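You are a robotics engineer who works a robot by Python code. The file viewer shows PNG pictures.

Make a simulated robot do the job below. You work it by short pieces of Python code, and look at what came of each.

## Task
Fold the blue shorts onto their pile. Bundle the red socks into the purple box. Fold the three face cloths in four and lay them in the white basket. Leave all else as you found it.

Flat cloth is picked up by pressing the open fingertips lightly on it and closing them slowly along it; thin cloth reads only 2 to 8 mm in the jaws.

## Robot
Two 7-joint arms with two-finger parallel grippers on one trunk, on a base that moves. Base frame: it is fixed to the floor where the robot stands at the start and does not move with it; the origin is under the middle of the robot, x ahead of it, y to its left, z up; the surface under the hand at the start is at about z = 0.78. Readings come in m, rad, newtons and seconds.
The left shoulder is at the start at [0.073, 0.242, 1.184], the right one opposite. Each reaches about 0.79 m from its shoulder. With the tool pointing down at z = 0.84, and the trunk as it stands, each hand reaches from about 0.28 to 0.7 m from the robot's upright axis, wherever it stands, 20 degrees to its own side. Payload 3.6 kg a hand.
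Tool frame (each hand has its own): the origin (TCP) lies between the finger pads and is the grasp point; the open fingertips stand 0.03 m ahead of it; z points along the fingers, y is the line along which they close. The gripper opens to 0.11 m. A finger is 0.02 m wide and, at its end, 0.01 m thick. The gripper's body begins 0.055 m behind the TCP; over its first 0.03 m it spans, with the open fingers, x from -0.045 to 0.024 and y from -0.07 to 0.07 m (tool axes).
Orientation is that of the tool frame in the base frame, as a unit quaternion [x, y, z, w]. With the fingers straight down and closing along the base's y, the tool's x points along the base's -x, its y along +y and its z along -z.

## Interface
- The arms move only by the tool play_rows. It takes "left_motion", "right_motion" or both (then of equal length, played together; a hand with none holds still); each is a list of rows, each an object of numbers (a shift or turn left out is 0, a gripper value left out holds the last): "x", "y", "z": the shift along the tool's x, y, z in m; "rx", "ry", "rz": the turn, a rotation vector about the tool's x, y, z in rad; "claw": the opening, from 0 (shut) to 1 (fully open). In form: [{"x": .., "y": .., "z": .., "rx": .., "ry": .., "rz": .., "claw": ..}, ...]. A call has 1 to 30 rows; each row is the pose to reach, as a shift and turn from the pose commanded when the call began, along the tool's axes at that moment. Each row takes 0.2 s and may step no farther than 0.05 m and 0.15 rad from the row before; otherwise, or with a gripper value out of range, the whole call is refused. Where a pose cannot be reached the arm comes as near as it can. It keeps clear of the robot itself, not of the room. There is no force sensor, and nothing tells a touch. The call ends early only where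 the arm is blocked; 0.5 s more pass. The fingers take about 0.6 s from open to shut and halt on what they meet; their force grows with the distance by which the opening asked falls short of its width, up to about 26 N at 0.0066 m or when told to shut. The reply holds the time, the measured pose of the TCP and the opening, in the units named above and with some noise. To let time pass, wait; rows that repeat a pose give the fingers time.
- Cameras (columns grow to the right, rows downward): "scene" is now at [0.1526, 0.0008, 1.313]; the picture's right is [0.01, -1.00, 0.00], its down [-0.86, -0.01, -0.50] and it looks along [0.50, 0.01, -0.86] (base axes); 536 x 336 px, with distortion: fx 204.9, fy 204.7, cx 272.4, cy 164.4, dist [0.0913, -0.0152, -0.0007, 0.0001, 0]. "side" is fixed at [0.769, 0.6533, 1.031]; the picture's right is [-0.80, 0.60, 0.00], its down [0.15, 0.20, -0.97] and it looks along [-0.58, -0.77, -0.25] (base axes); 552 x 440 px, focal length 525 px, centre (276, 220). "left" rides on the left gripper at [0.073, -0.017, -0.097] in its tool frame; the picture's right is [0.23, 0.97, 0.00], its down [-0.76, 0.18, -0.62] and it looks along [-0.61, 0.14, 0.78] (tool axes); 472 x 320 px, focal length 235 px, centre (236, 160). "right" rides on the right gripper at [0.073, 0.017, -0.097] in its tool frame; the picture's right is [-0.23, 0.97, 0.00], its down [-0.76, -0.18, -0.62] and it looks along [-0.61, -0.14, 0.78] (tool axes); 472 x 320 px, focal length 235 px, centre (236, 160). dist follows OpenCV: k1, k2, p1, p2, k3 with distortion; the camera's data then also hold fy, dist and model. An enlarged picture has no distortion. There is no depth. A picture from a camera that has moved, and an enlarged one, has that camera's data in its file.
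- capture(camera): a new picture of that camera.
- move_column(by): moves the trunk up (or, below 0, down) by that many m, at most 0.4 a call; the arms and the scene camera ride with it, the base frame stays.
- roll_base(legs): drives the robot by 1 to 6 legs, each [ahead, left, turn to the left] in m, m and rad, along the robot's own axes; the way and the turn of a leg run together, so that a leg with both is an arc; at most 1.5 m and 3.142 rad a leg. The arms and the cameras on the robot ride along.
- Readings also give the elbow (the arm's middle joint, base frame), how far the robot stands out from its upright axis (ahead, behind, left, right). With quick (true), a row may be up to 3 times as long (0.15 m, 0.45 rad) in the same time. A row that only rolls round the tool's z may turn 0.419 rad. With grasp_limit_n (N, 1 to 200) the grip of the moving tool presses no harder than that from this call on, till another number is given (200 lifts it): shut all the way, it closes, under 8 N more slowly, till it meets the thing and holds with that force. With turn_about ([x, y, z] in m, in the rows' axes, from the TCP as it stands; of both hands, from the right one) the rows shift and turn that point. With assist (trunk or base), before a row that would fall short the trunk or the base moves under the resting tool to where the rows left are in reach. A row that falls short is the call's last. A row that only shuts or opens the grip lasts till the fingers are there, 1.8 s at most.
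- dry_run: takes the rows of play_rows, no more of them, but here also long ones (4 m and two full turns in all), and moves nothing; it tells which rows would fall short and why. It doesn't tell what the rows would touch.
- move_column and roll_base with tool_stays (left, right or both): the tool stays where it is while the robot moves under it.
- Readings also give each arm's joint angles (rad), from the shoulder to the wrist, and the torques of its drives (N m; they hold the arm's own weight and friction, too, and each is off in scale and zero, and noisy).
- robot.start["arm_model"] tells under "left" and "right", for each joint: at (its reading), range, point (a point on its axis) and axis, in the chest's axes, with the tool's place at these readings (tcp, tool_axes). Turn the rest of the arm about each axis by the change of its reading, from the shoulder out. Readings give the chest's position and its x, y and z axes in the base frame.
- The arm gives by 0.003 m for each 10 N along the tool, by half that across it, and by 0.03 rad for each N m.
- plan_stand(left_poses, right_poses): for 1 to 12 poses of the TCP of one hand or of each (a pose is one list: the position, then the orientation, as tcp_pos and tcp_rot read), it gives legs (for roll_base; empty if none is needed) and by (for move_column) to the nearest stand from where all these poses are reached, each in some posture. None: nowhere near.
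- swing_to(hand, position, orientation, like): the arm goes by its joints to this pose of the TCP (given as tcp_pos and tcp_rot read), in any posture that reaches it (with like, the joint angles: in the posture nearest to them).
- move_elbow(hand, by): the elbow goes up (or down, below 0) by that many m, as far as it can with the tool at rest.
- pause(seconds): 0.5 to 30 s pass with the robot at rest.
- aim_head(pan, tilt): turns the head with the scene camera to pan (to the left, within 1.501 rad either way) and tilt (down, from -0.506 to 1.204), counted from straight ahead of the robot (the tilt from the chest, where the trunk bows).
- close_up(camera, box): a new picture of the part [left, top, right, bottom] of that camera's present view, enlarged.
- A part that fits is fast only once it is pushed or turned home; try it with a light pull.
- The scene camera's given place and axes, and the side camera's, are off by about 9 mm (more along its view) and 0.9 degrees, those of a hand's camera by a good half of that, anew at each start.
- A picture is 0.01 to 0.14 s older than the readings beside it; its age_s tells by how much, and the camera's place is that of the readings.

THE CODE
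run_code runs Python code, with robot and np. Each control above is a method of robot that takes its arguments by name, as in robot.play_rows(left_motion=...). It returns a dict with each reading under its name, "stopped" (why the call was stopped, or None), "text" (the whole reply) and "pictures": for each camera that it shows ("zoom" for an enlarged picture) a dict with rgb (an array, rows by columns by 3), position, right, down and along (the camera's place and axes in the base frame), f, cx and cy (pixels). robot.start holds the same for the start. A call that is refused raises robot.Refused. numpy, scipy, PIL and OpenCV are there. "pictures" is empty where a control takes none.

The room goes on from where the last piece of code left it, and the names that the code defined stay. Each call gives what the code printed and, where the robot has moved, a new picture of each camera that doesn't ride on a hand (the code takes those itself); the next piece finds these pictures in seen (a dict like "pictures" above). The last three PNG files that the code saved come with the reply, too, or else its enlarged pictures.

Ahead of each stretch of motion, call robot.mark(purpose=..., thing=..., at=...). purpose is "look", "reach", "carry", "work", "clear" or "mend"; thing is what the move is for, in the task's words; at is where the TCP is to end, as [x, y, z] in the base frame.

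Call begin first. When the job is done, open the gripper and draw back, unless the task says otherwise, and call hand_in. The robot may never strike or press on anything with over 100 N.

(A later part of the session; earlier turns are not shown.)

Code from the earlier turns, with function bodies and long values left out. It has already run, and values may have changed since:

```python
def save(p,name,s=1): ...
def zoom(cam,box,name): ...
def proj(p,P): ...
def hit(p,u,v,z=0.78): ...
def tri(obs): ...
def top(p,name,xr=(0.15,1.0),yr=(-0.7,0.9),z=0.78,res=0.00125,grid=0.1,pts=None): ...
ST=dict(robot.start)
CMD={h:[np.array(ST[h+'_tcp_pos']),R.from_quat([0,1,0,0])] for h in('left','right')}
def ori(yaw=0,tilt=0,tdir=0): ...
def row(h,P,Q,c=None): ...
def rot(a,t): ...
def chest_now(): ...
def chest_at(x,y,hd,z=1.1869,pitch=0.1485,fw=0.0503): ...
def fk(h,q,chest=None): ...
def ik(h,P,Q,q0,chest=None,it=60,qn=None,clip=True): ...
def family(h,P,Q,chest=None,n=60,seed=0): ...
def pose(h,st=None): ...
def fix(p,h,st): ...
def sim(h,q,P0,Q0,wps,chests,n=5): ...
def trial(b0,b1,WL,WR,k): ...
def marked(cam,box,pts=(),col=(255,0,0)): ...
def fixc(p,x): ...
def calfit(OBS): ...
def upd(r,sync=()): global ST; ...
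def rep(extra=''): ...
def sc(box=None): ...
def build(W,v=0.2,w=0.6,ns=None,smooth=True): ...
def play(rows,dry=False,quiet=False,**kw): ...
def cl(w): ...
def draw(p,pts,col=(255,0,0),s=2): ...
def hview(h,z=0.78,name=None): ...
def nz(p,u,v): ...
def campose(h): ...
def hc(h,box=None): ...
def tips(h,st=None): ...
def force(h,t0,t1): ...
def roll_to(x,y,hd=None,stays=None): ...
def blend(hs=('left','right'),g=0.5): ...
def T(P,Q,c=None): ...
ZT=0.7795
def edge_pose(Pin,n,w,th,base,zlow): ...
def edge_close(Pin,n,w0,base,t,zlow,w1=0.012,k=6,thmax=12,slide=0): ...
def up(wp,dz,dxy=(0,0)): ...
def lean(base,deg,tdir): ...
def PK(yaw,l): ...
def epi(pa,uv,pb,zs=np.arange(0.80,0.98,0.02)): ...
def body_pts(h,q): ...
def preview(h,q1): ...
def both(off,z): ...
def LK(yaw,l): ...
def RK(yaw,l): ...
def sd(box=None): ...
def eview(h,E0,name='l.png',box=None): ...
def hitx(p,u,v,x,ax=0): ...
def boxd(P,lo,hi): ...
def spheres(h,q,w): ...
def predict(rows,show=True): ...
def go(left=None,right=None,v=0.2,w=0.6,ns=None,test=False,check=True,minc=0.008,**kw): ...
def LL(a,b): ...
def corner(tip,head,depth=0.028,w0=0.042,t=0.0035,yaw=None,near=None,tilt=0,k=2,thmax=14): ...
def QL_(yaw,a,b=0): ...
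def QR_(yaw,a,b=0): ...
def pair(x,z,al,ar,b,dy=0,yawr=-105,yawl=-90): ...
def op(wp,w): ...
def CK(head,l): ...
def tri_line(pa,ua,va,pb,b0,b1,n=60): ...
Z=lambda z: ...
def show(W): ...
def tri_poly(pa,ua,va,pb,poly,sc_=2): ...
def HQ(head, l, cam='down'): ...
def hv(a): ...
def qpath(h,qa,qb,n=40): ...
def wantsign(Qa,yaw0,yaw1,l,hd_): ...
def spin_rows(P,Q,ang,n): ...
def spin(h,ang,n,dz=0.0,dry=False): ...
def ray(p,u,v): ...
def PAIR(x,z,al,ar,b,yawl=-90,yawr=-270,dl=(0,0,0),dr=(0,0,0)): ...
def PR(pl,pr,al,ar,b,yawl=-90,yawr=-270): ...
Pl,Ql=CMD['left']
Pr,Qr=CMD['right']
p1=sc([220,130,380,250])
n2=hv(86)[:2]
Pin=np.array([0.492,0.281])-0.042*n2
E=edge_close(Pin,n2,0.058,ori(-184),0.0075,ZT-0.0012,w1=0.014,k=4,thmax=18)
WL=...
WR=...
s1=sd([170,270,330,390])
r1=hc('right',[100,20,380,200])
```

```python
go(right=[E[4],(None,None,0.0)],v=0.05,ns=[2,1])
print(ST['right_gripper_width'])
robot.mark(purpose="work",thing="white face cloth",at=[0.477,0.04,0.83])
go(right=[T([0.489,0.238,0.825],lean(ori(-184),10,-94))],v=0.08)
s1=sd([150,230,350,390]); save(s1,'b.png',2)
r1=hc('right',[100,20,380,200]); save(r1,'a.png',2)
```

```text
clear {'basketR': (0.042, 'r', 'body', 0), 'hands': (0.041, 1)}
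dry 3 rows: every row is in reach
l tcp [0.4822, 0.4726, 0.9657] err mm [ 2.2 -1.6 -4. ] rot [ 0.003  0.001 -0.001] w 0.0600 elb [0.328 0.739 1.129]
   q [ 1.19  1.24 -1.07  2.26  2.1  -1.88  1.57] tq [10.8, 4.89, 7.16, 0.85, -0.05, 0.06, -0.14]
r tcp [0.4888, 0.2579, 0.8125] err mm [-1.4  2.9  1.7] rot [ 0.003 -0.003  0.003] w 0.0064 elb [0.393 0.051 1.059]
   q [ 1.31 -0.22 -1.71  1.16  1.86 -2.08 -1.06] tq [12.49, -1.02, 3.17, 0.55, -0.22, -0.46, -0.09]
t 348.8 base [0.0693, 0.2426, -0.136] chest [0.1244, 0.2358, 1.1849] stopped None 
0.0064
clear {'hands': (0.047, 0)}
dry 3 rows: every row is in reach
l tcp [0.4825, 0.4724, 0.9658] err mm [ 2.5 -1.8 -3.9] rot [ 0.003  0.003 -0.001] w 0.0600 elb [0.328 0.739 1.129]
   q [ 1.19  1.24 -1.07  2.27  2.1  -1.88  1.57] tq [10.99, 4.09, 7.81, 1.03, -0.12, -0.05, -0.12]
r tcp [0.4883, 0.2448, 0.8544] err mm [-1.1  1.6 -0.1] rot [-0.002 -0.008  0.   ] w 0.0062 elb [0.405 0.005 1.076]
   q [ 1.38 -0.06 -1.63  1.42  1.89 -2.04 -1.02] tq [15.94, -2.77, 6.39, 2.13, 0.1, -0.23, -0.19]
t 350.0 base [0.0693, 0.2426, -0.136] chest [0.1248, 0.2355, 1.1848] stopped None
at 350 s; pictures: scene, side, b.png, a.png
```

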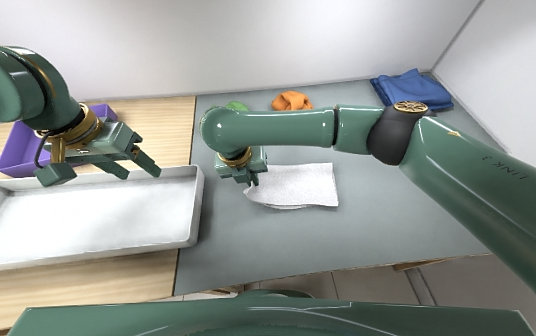

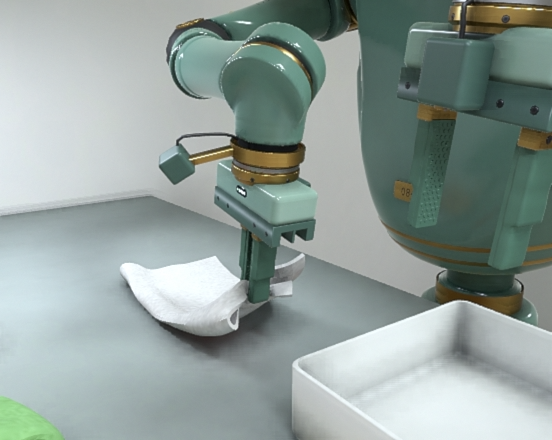

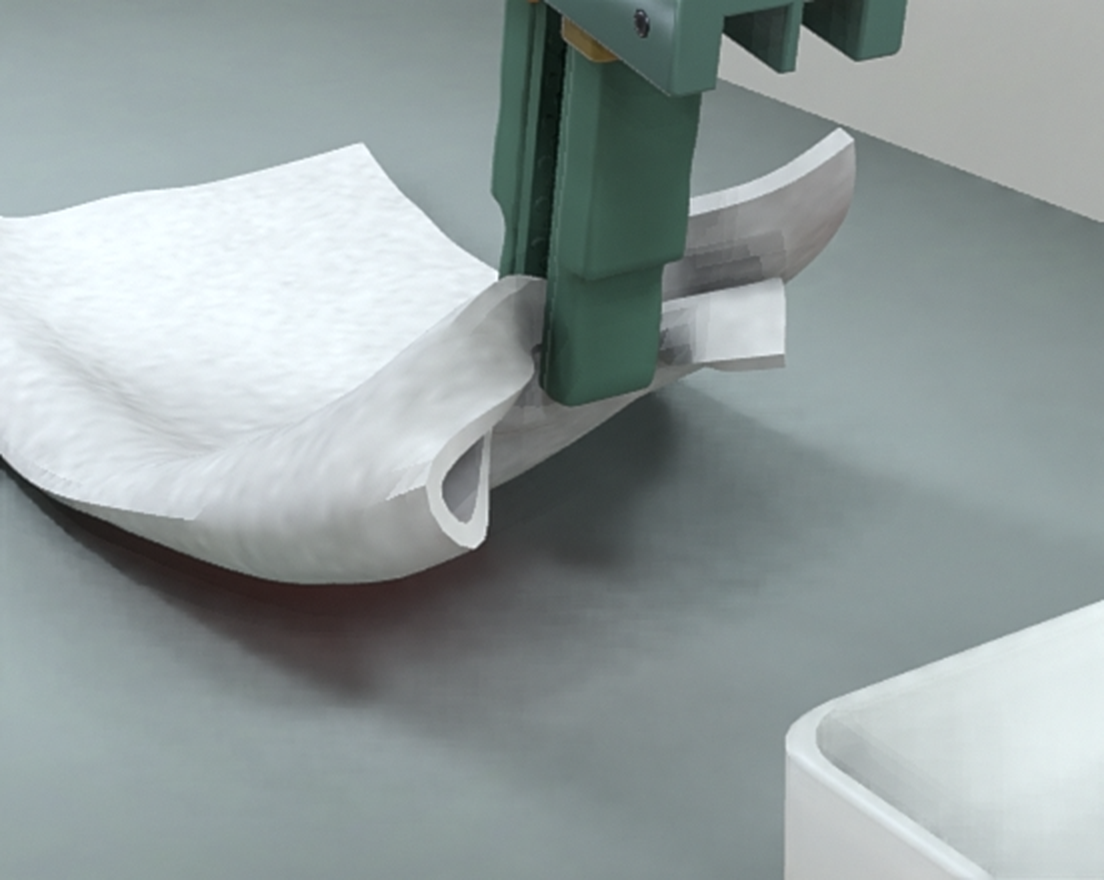

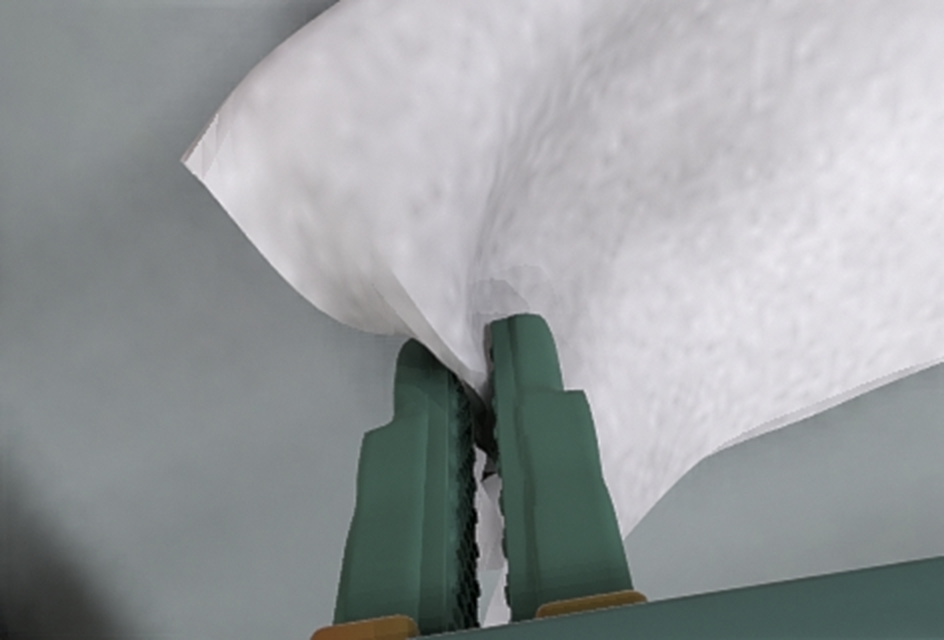

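```python
def FP(y,z,l,yaw=-185): return T([0.489-(0.239-y)*0.068,y,z],lean(ori(yaw),abs(l)+1e-6,86 if l>0 else -94))
go(right=[FP(0.205,0.857,-3),FP(0.155,0.874,8),FP(0.11,0.866,18)],v=0.09)
s1=sd([110,200,330,380]); save(s1,'b.png',2)
p1=sc([230,130,370,240]); save(p1,'c.png',2)
r1=hc('right',[60,0,420,240]); save(r1,'a.png',2)
```

```text
clear {}
dry 10 rows: every row is in reach
l tcp [0.4826, 0.4724, 0.9657] err mm [ 2.6 -1.8 -4. ] rot [ 0.003  0.003 -0.001] w 0.0600 elb [0.329 0.741 1.133]
   q [ 1.18  1.24 -1.08  2.26  2.09 -1.87  1.57] tq [11.34, 3.71, 7.14, 1.09, -0.12, 0.01, -0.05]
r tcp [0.4772, 0.1005, 0.8948] err mm [-2.4 -0.3  0.3] rot [-0.003 -0.002  0.002] w 0.0059 elb [ 0.316 -0.199  1.046]
   q [ 1.15  0.64 -1.24  1.97  1.79 -1.71 -1.44] tq [14.43, 1.08, 6.43, 2.79, 0.02, 0.14, -0.17]
t 352.5 base [0.0693, 0.2426, -0.136] chest [0.1236, 0.2366, 1.1862] stopped None
at 353 s; pictures: scene, side, b.png, c.png, a.png
```

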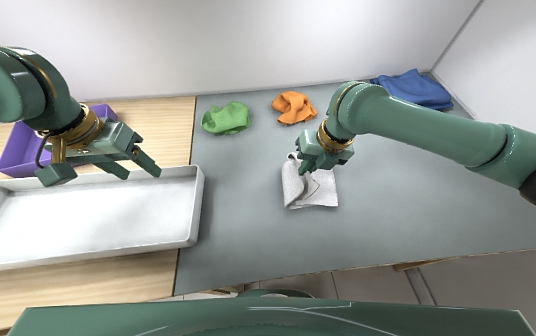

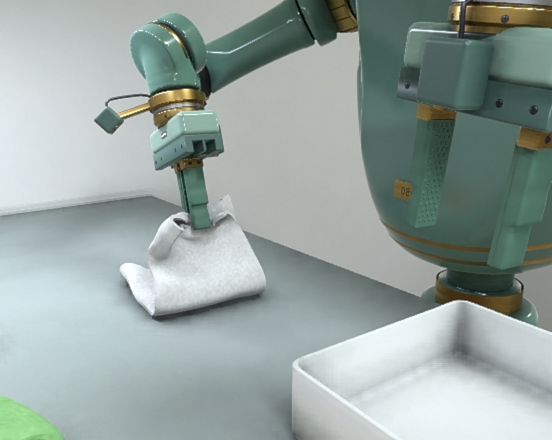

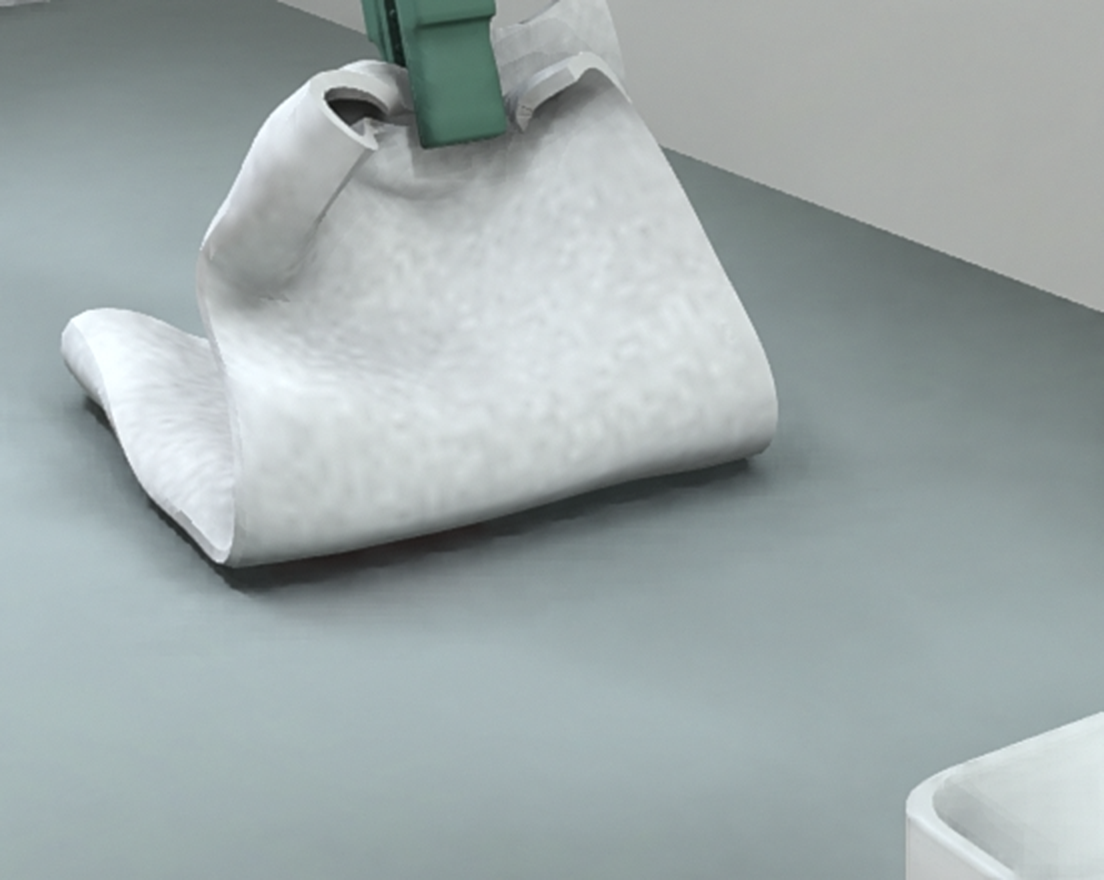

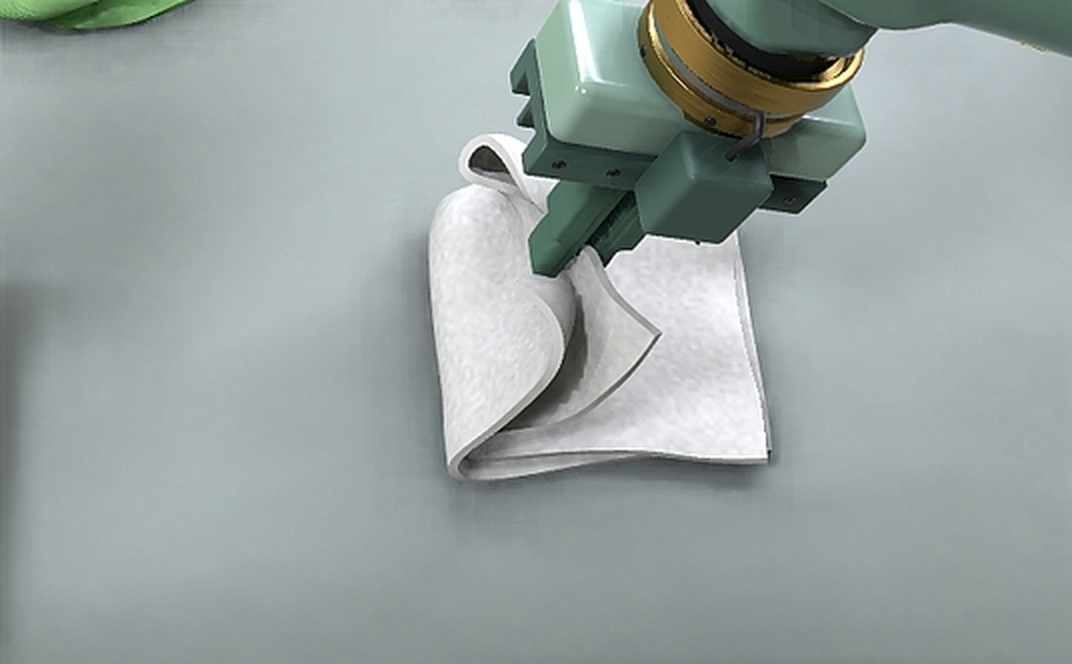

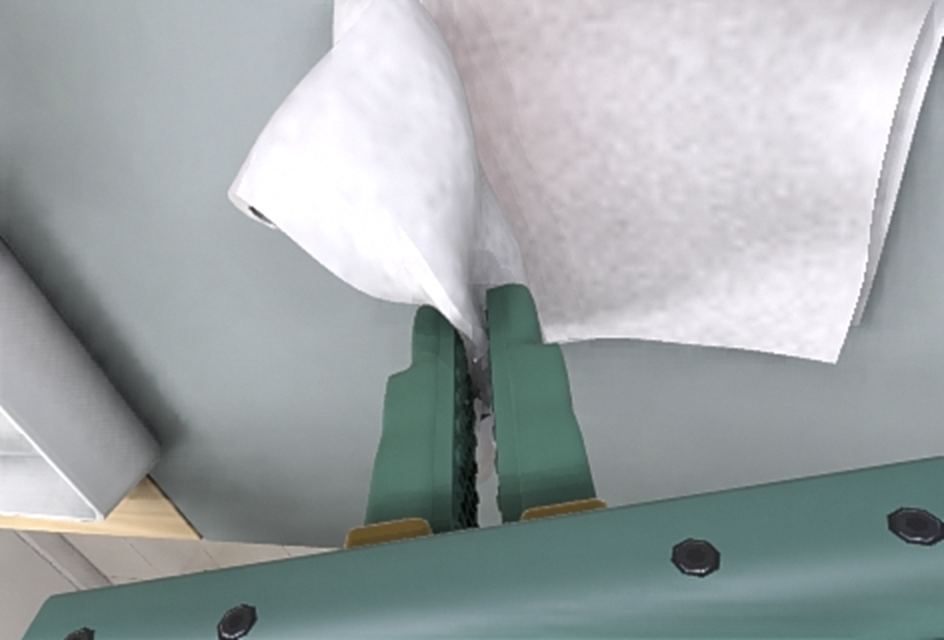

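```python
go(right=[FP(0.080,0.845,33,-186),FP(0.058,0.822,46,-187),FP(0.050,0.812,52,-188)],v=0.09)
s1=sd([110,200,330,380]); save(s1,'b.png',2)
p1=sc([250,140,370,230]); save(p1,'c.png',2)
r1=hc('right',[60,0,420,240]); save(r1,'a.png',2)
```

```text
clear {'table': (0.027, 'r', 'body', 6)}
dry 7 rows: every row is in reach
l tcp [0.4825, 0.4723, 0.9658] err mm [ 2.5 -1.9 -3.9] rot [ 0.003  0.001 -0.001] w 0.0600 elb [0.329 0.741 1.133]
   q [ 1.18  1.24 -1.08  2.26  2.09 -1.87  1.57] tq [10.65, 4.25, 7.53, 0.58, -0.05, 0.04, -0.09]
r tcp [0.4744, 0.0283, 0.8299] err mm [-0.1  1.9 -0.6] rot [ 0.005 -0.     0.004] w 0.0059 elb [ 0.204 -0.241  0.999]
   q [ 0.66  0.85 -0.87  1.7   2.14 -1.23 -2.45] tq [12.01, 5.1, 5.83, 3.65, 0.67, 0.24, -0.15]
t 354.6 base [0.0693, 0.2426, -0.136] chest [0.1235, 0.2366, 1.1862] stopped None
at 355 s; pictures: scene, side, b.png, c.png, a.png
```

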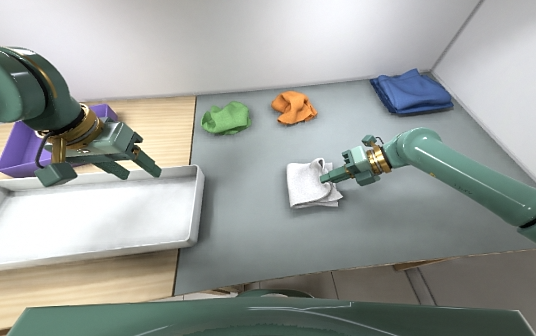

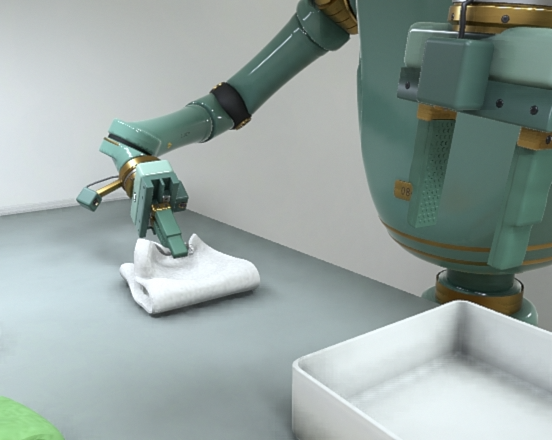

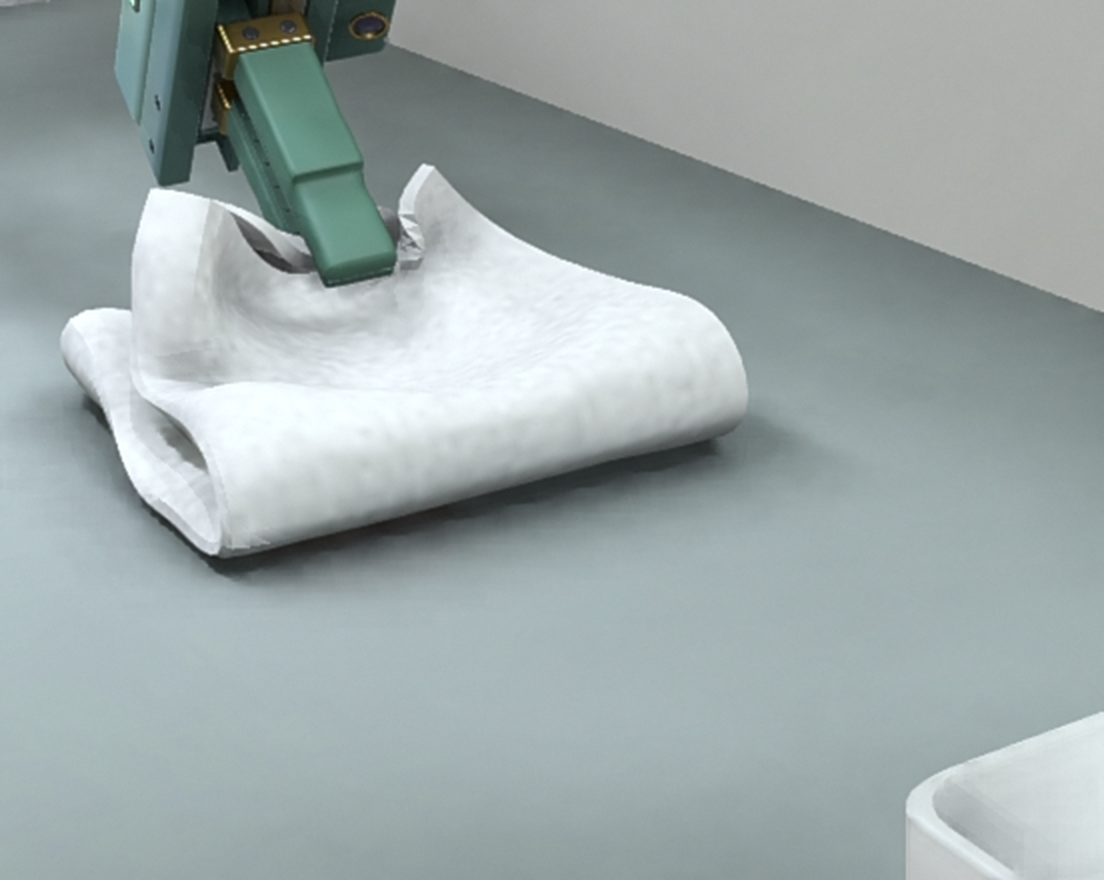

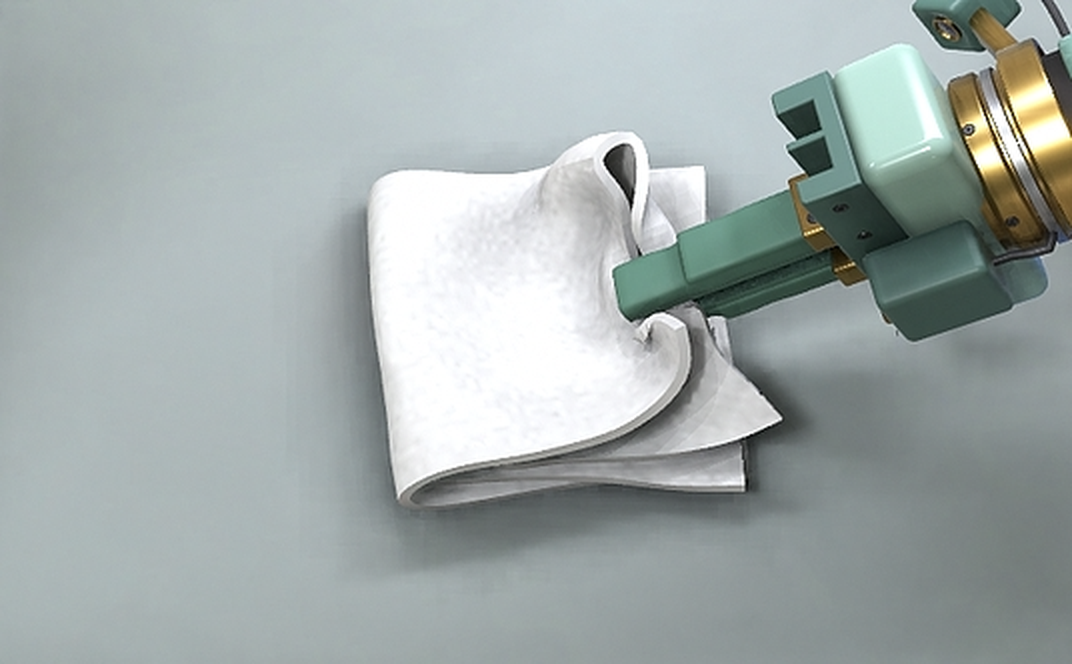

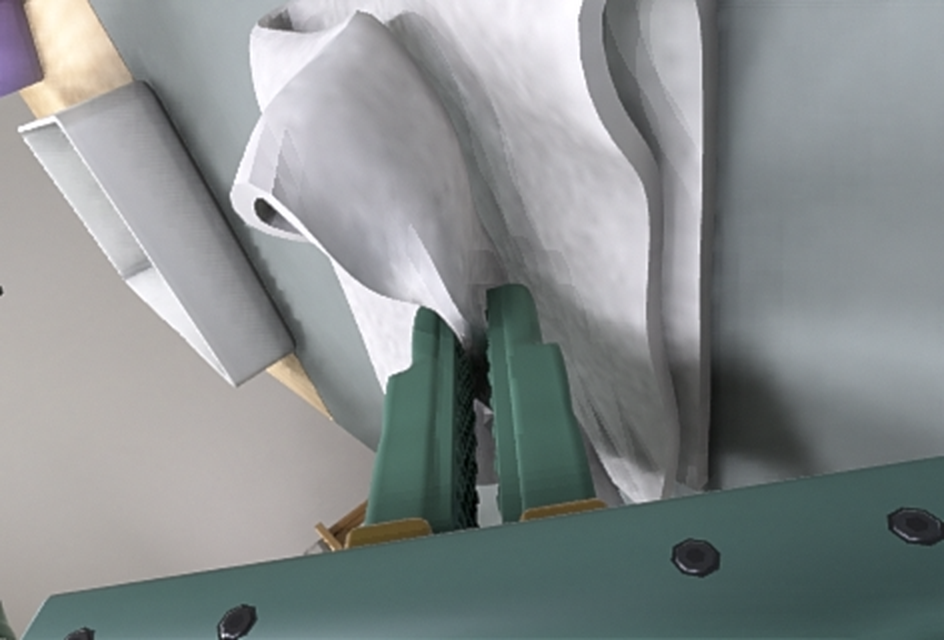

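```python
robot.mark(purpose="clear",thing="white face cloth",at=[0.47,-0.07,0.88])
Pr,Qr=CMD['right']; yv=Qr.apply([0,1,0]); yv=yv*np.sign(yv[2])
go(right=[(Pr+0.014*yv,Qr,cl(0.04))],ns=[3])
s1=sd([110,200,330,380]); save(s1,'b.png',2)
p1=sc([250,140,370,230]); save(p1,'c.png',2)
r1=hc('right',[60,0,420,240]); save(r1,'a.png',2)
```

```text
clear {'table': (0.031, 'r', 'body', 0)}
dry 3 rows: every row is in reach
l tcp [0.4826, 0.4723, 0.9657] err mm [ 2.6 -1.9 -4. ] rot [ 0.003  0.003 -0.001] w 0.0600 elb [0.329 0.741 1.133]
   q [ 1.18  1.24 -1.08  2.26  2.09 -1.87  1.57] tq [11.11, 4.33, 7.28, 1.61, -0.07, 0.05, -0.09]
r tcp [0.4757, 0.0354, 0.8396] err mm [-0.4  0.5 -1.9] rot [ 0.002 -0.001 -0.003] w 0.0399 elb [ 0.205 -0.242  0.998]
   q [ 0.67  0.85 -0.88  1.74  2.11 -1.22 -2.39] tq [11.47, 4.68, 5.32, 4.38, 0.66, 0.33, -0.1]
t 355.6 base [0.0693, 0.2426, -0.136] chest [0.1236, 0.2366, 1.1862] stopped None
at 356 s; pictures: scene, side, b.png, c.png, a.png
```

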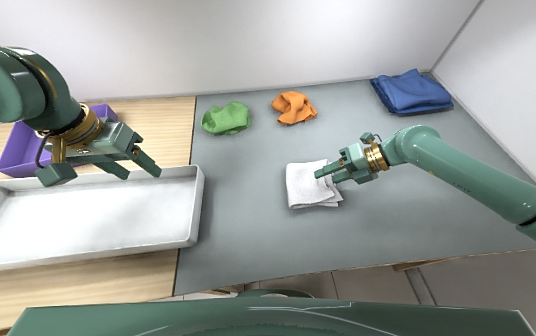

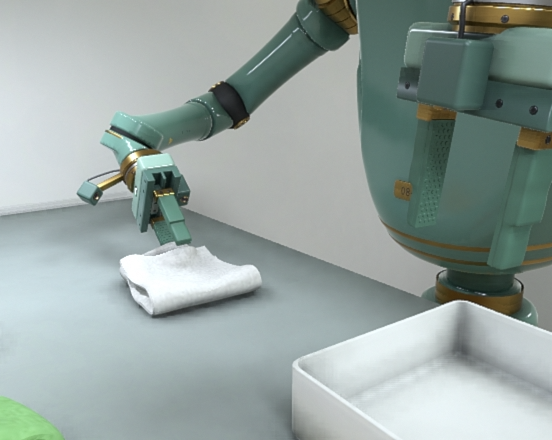

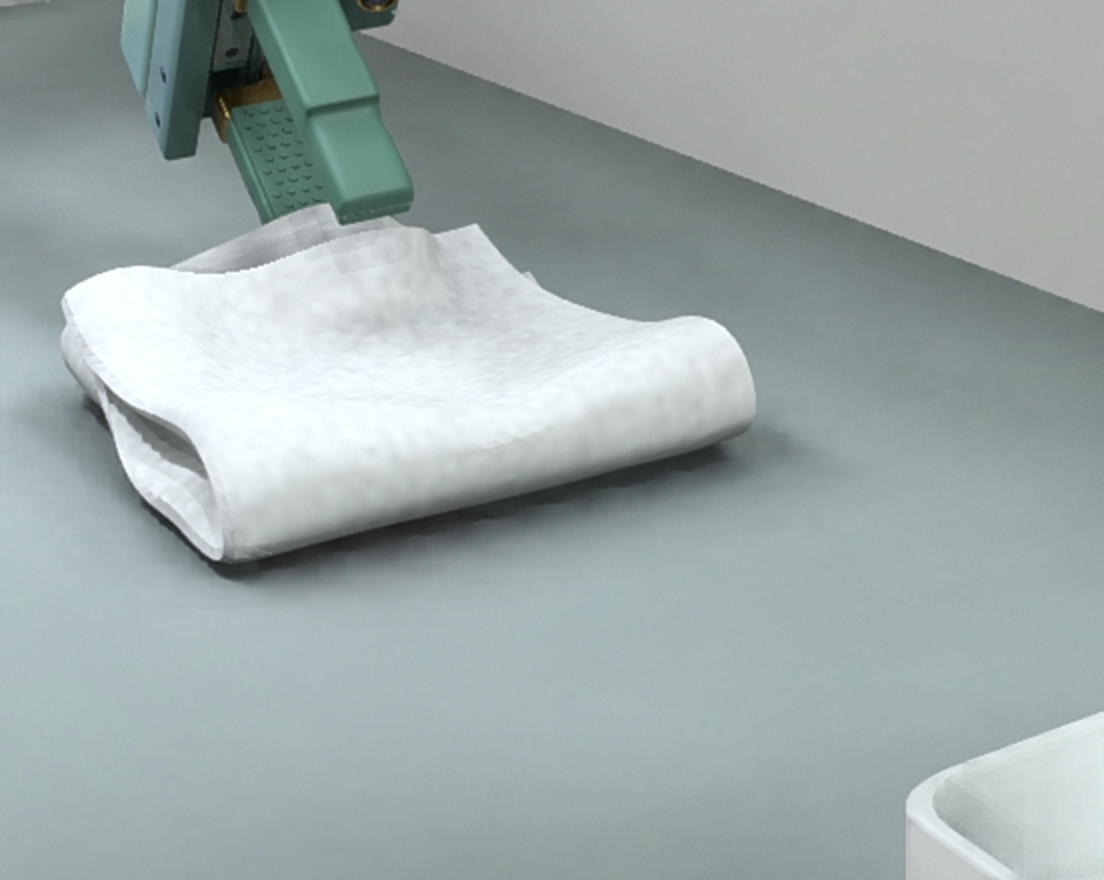

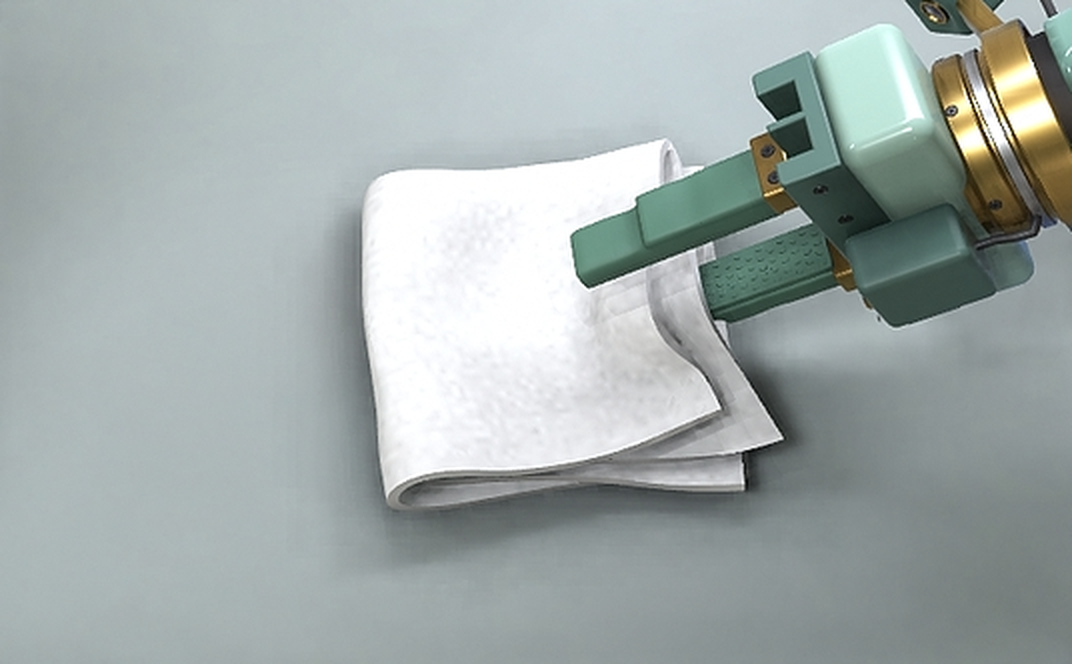

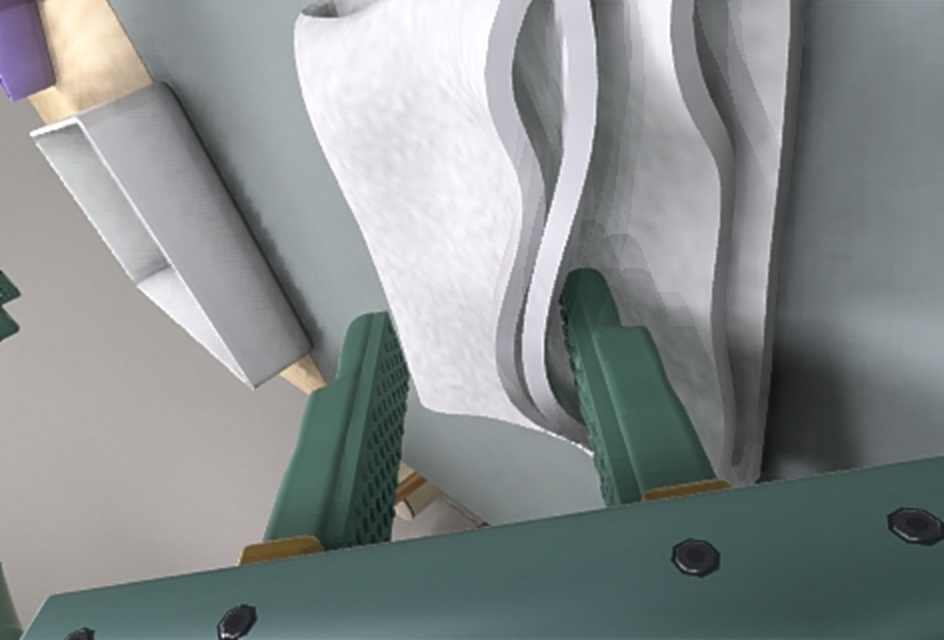

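```python
Pr,Qr=CMD['right']
WR=[(Pr+np.array([-0.003,-0.045,0.006]),Qr,None),T([0.46,-0.07,0.86],lean(ori(-190),42,86)),T([0.47,-0.13,0.93],lean(ori(-200),25,80))]
WL=[T([0.482,0.44,0.935],lean(ori(-8),8,-90)),T([0.485,0.30,0.91],lean(ori(-5),12,-92)),T([0.487,0.18,0.865],lean(ori(-3),14,-93),cl(0.07))]
go(left=WL,right=WR,v=0.18)
s1=sd([110,200,330,380]); save(s1,'b.png',2)
p1=sc([250,140,370,230]); save(p1,'a.png',2)
top(p1,'c.png',xr=(0.38,0.58),yr=(-0.03,0.20),z=0.797,res=0.0003,grid=0.02)
```

```text
clear {'table': (0.041, 'r', 'body', 0)}
dry 10 rows: every row is in reach
l tcp [0.4906, 0.1847, 0.8885] err mm [ 3.2 -2.5 -5.6] rot [ 0.004 -0.     0.002] w 0.0702 elb [0.448 0.514 1.032]
   q [ 1.18  0.34 -1.29  1.83  1.7  -1.85  2.04] tq [14.64, -0.46, 8.23, 3.07, -0.21, 0.18, -0.08]
r tcp [0.4667, -0.141, 0.9547] err mm [-1.1  1.5 -2.5] rot [ 0.003 -0.003  0.   ] w 0.0399 elb [ 0.175 -0.304  1.109]
   q [ 0.98  1.23 -0.84  1.86  2.24 -1.69 -1.9 ] tq [11.44, 6.22, 7.31, 1.21, 0.43, 0.23, -0.2]
t 358.4 base [0.0693, 0.2426, -0.136] chest [0.125, 0.2347, 1.1854] stopped None
at 358 s; pictures: scene, side, b.png, a.png, c.png
```

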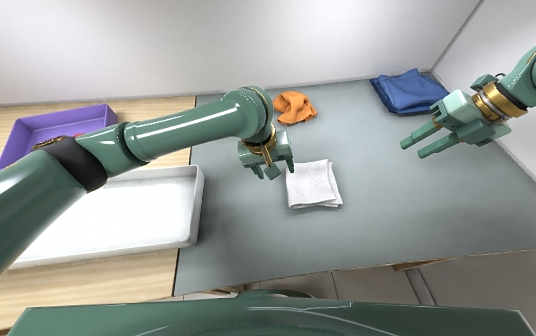

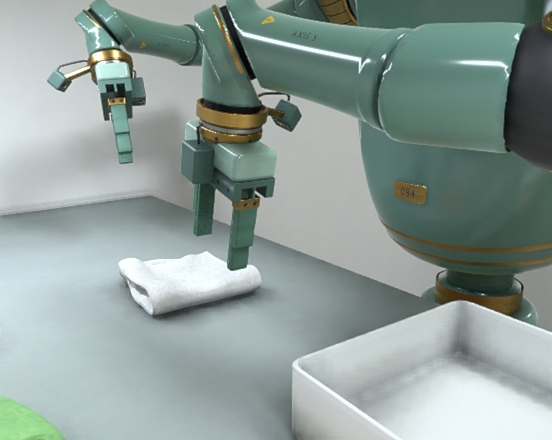

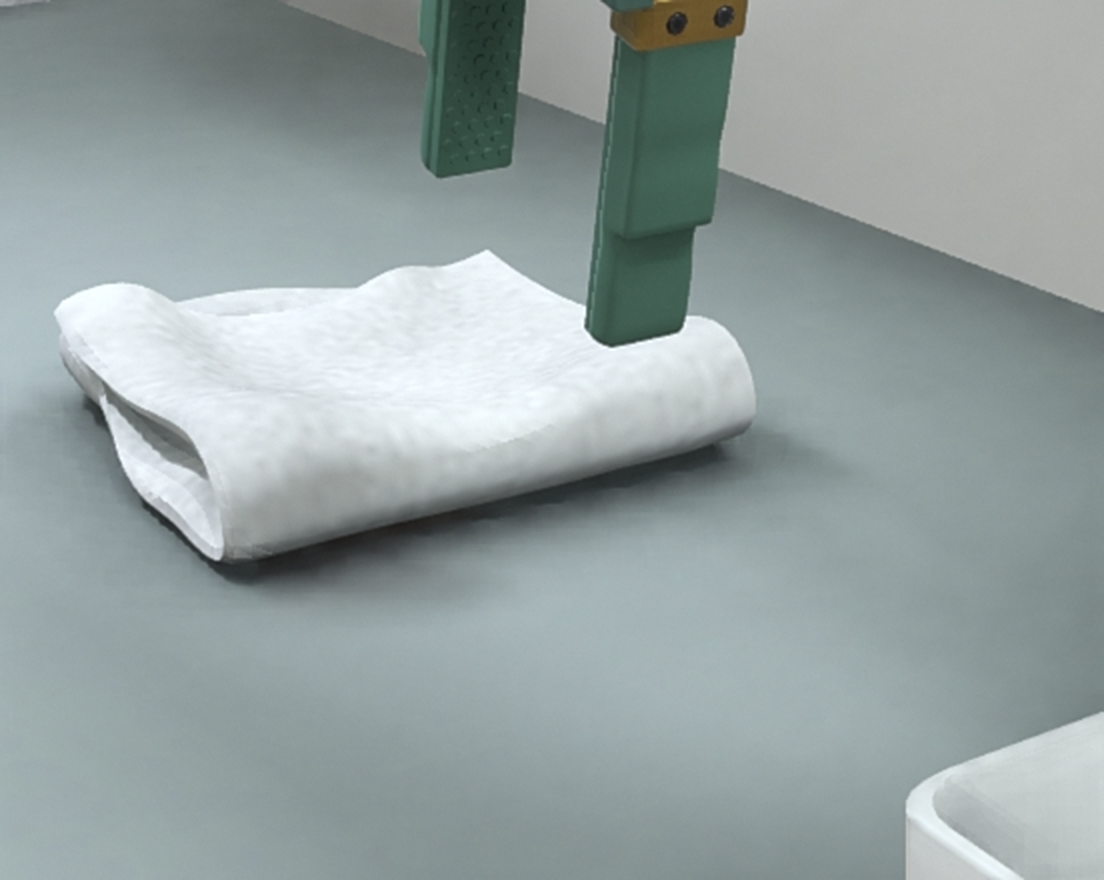

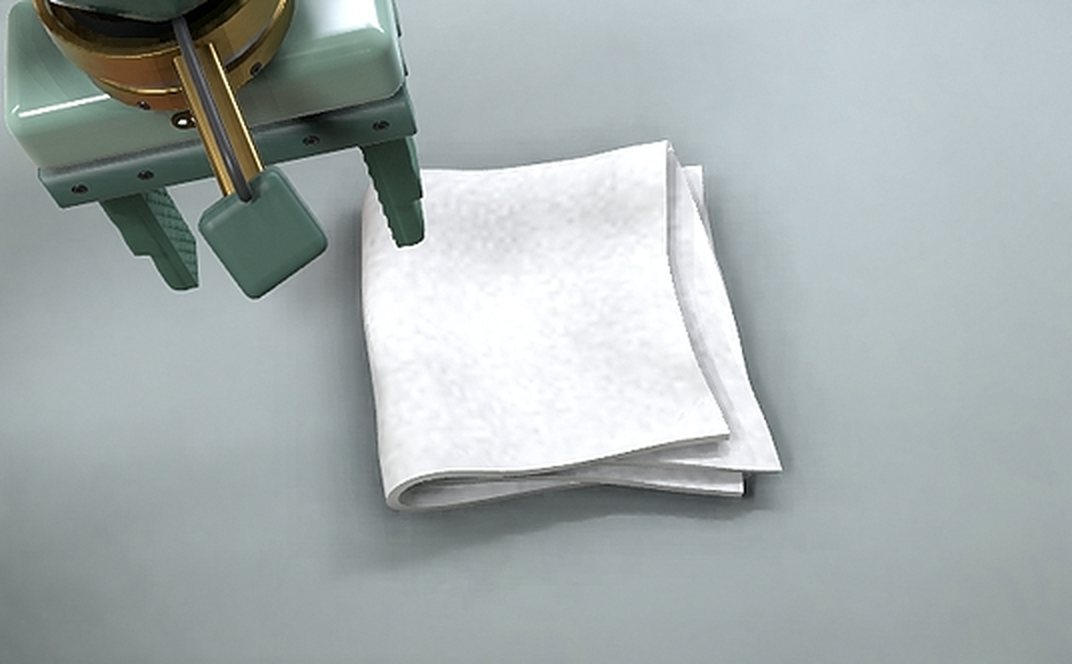

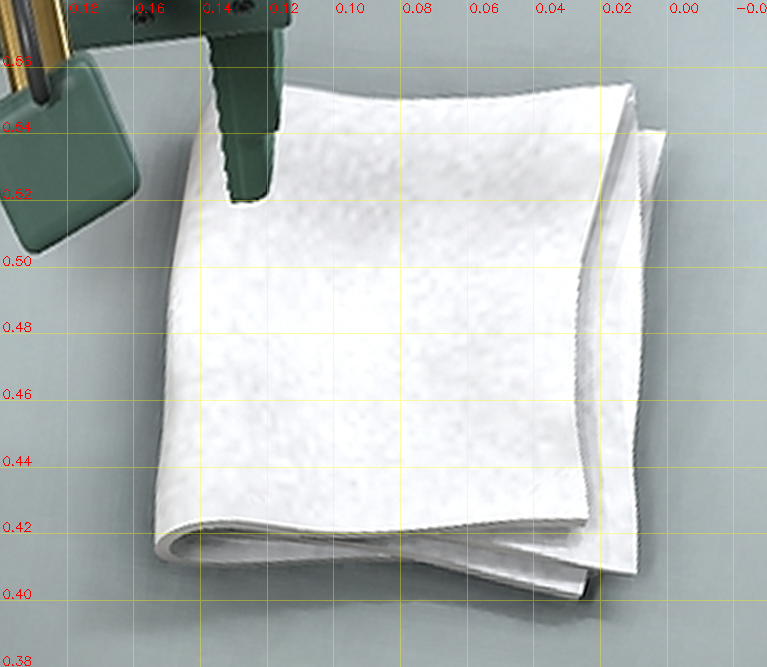

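```python
robot.mark(purpose="reach",thing="white face cloth",at=[0.482,0.135,0.815])
n2=hv(85)[:2]; Pin=np.array([0.482,0.149])-0.043*n2
E=edge_close(Pin,n2,0.062,ori(-5),0.016,ZT+0.0005,w1=0.02,k=3,thmax=30)
show(E)
go(left=[up(E[0],0.035),up(E[0],0.012),E[0]],v=0.10)
s1=sd([110,200,330,380]); save(s1,'a.png',2)
l1=hc('left',[100,20,380,200]); save(l1,'b.png',2)
pf=sc([0,140,230,290]); top(pf,'c.png',xr=(0.32,0.62),yr=(0.35,0.92),z=0.84,res=0.0006,grid=0.05)
```

```text
tip [0.481 0.136 0.789] z [-0.02 -0.23 -0.97] x [-1.    0.09 -0.  ] w 0.062 f+ [0.483 0.166 0.781] f- [0.478 0.106 0.796]
tip [0.48  0.129 0.789] z [-0.03 -0.3  -0.96] x [-1.    0.09 -0.  ] w 0.048 f+ [0.482 0.152 0.782] f- [0.478 0.106 0.796]
tip [0.48  0.122 0.789] z [-0.03 -0.4  -0.92] x [-1.    0.09 -0.  ] w 0.034 f+ [0.481 0.137 0.782] f- [0.478 0.106 0.796]
tip [0.479 0.115 0.788] z [-0.04 -0.5  -0.87] x [-1.    0.09 -0.  ] w 0.020 f+ [0.48  0.123 0.783] f- [0.478 0.106 0.793]
clear {}
dry 7 rows: every row is in reach
l tcp [0.4839, 0.142, 0.8181] err mm [ 2.4 -1.2  0.2] rot [ 0.009 -0.005  0.001] w 0.0615 elb [0.424 0.468 0.991]
   q [ 1.05  0.19 -1.33  1.61  1.49 -1.74  1.89] tq [9.71, -0.67, 2.78, 0.09, -0.02, 0.13, -0.12]
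r tcp [0.466, -0.1415, 0.9552] err mm [-1.8  1.  -2. ] rot [ 0.003 -0.003  0.002] w 0.0399 elb [ 0.175 -0.304  1.109]
   q [ 0.98  1.23 -0.84  1.86  2.24 -1.69 -1.9 ] tq [10.74, 6.07, 6.87, 1.3, 0.37, 0.23, -0.19]
t 360.2 base [0.0693, 0.2426, -0.136] chest [0.123, 0.2351, 1.1848] stopped None
at 360 s; pictures: scene, side, a.png, b.png, c.png
```

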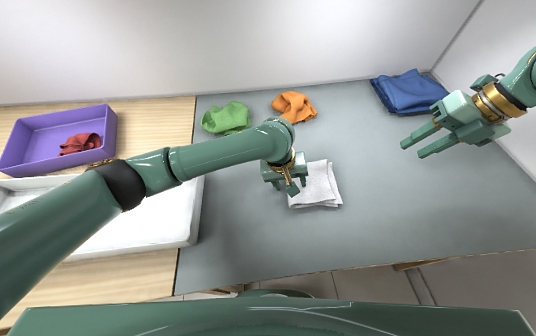

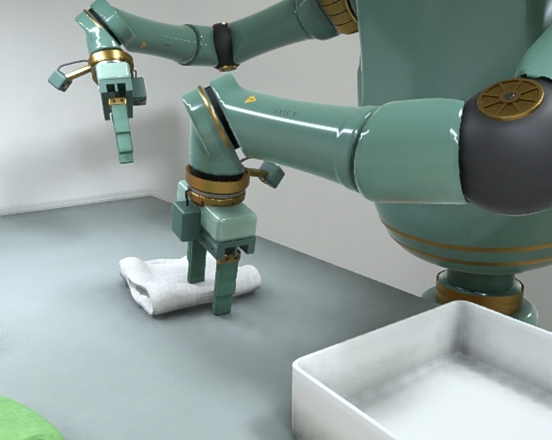

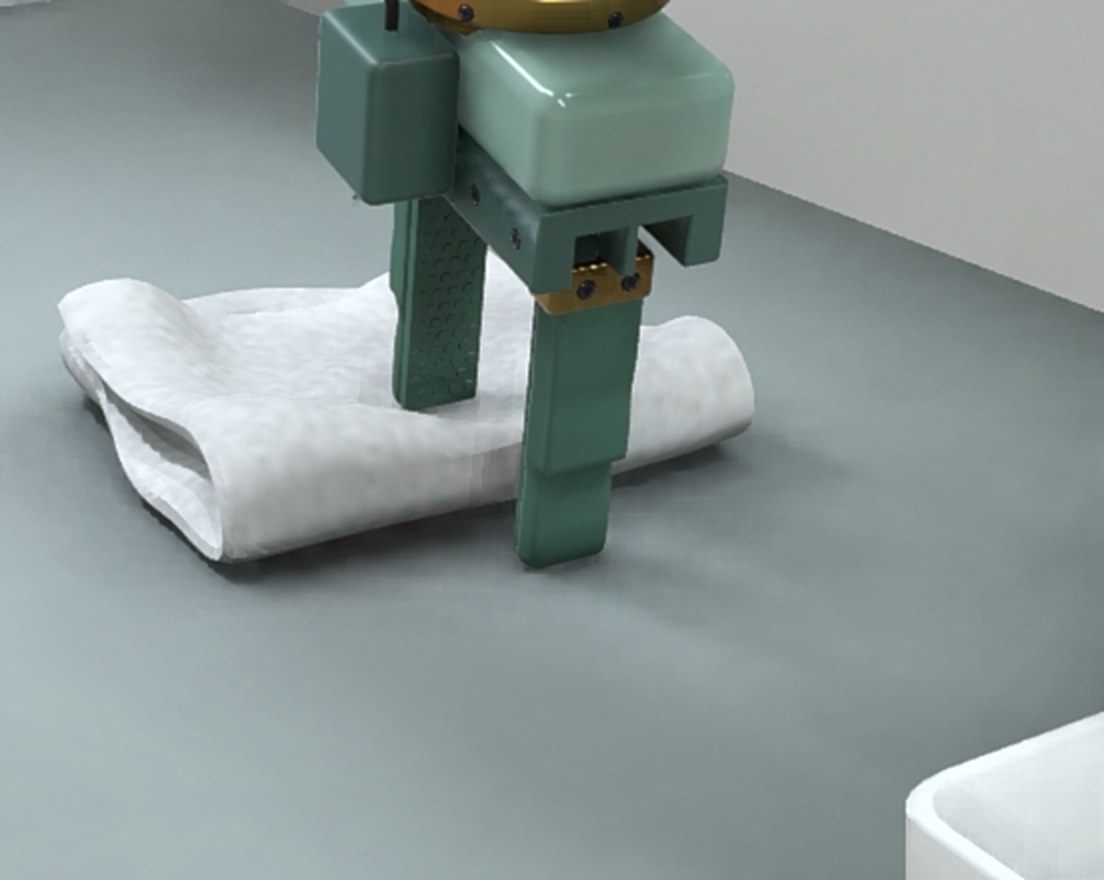

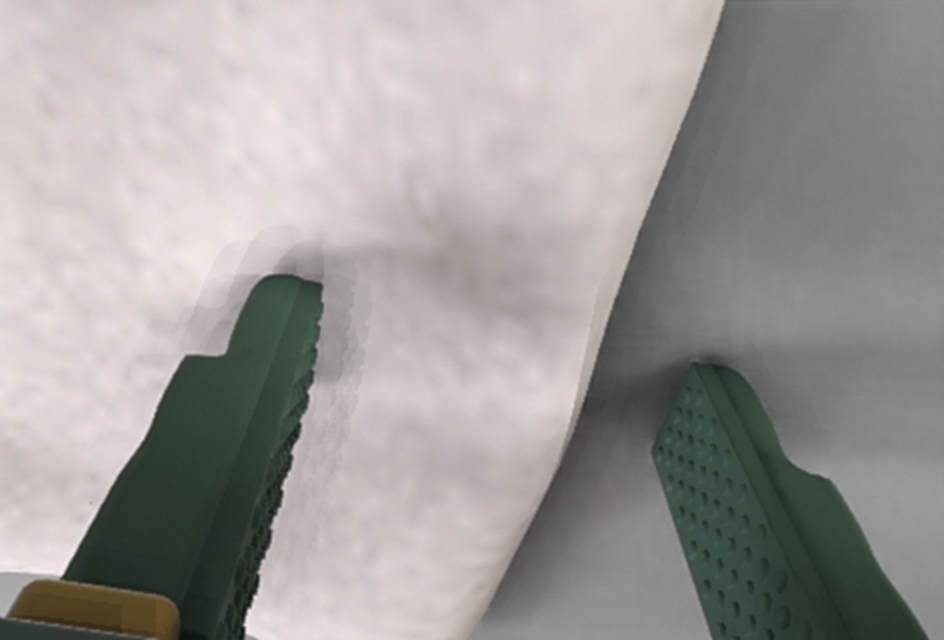

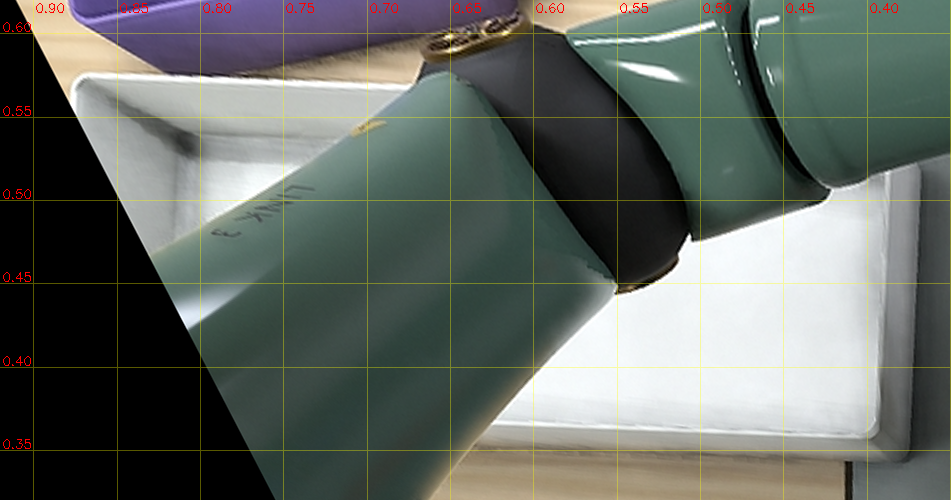

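```python
rep()
go(left=[up(E[1],0.001),up(E[2],0.001),up(E[3],0.002),(None,None,0.0)],v=0.05,ns=[2,2,2,1])
print(ST['left_gripper_width'])
robot.mark(purpose="carry",thing="white face cloth",at=[0.465,0.54,0.825])
go(left=[T([0.479,0.115,0.84],lean(ori(-5),28,-95)),T([0.477,0.135,0.915],lean(ori(-3),22,-93))],v=0.12)
s1=sd([110,150,350,380]); save(s1,'a.png',2)
p1=sc([220,110,370,230]); save(p1,'b.png',2)
```

```text
l tcp [0.4839, 0.142, 0.8181] err mm [ 2.4 -1.2  0.2] rot [ 0.009 -0.005  0.001] w 0.0615 elb [0.424 0.468 0.991]
   q [ 1.05  0.19 -1.33  1.61  1.49 -1.74  1.89] tq [9.71, -0.67, 2.78, 0.09, -0.02, 0.13, -0.12]
r tcp [0.466, -0.1415, 0.9552] err mm [-1.8  1.  -2. ] rot [ 0.003 -0.003  0.002] w 0.0399 elb [ 0.175 -0.304  1.109]
   q [ 0.98  1.23 -0.84  1.86  2.24 -1.69 -1.9 ] tq [10.74, 6.07, 6.87, 1.3, 0.37, 0.23, -0.19]
t 360.2 base [0.0693, 0.2426, -0.136] chest [0.123, 0.2351, 1.1848] stopped None 
clear {'table': (0.048, 'l', 'body', 6)}
dry 7 rows: every row is in reach
l tcp [0.4844, 0.1308, 0.8151] err mm [ 4.1  1.1 -0.9] rot [-0.001 -0.007 -0.002] w 0.0131 elb [0.4   0.502 0.964]
   q [ 0.9   0.27 -1.21  1.66  1.37 -1.42  1.62] tq [10.1, -3.9, 3.22, 3.4, 0.2, 0.85, -0.09]
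r tcp [0.4657, -0.1414, 0.9555] err mm [-2.1  1.1 -1.7] rot [ 0.001 -0.002  0.   ] w 0.0399 elb [ 0.175 -0.304  1.109]
   q [ 0.98  1.23 -0.84  1.86  2.24 -1.69 -1.9 ] tq [11.07, 6.57, 6.58, 1.65, 0.4, 0.19, -0.17]
t 362.3 base [0.0694, 0.2426, -0.136] chest [0.1237, 0.2371, 1.1848] stopped None 
0.0131
clear {}
dry 7 rows: every row is in reach
l tcp [0.4798, 0.1456, 0.9373] err mm [ 2.2 -0.6 -5.5] rot [ 0.001 -0.002 -0.   ] w 0.0122 elb [0.456 0.493 1.041]
   q [ 1.22  0.28 -1.23  1.86  1.72 -1.79  2.08] tq [15.86, -1.92, 7.34, 3.14, -0.1, 0.18, -0.06]
r tcp [0.4657, -0.1419, 0.9539] err mm [-2.1  0.6 -3.3] rot [ 0.001  0.    -0.001] w 0.0399 elb [ 0.175 -0.304  1.109]
   q [ 0.98  1.23 -0.84  1.86  2.24 -1.69 -1.9 ] tq [10.89, 6.65, 6.62, 1.66, 0.34, 0.23, -0.18]
t 364.2 base [0.0693, 0.2426, -0.136] chest [0.1237, 0.2359, 1.1849] stopped None
at 365 s; pictures: scene, side, a.png, b.png
```

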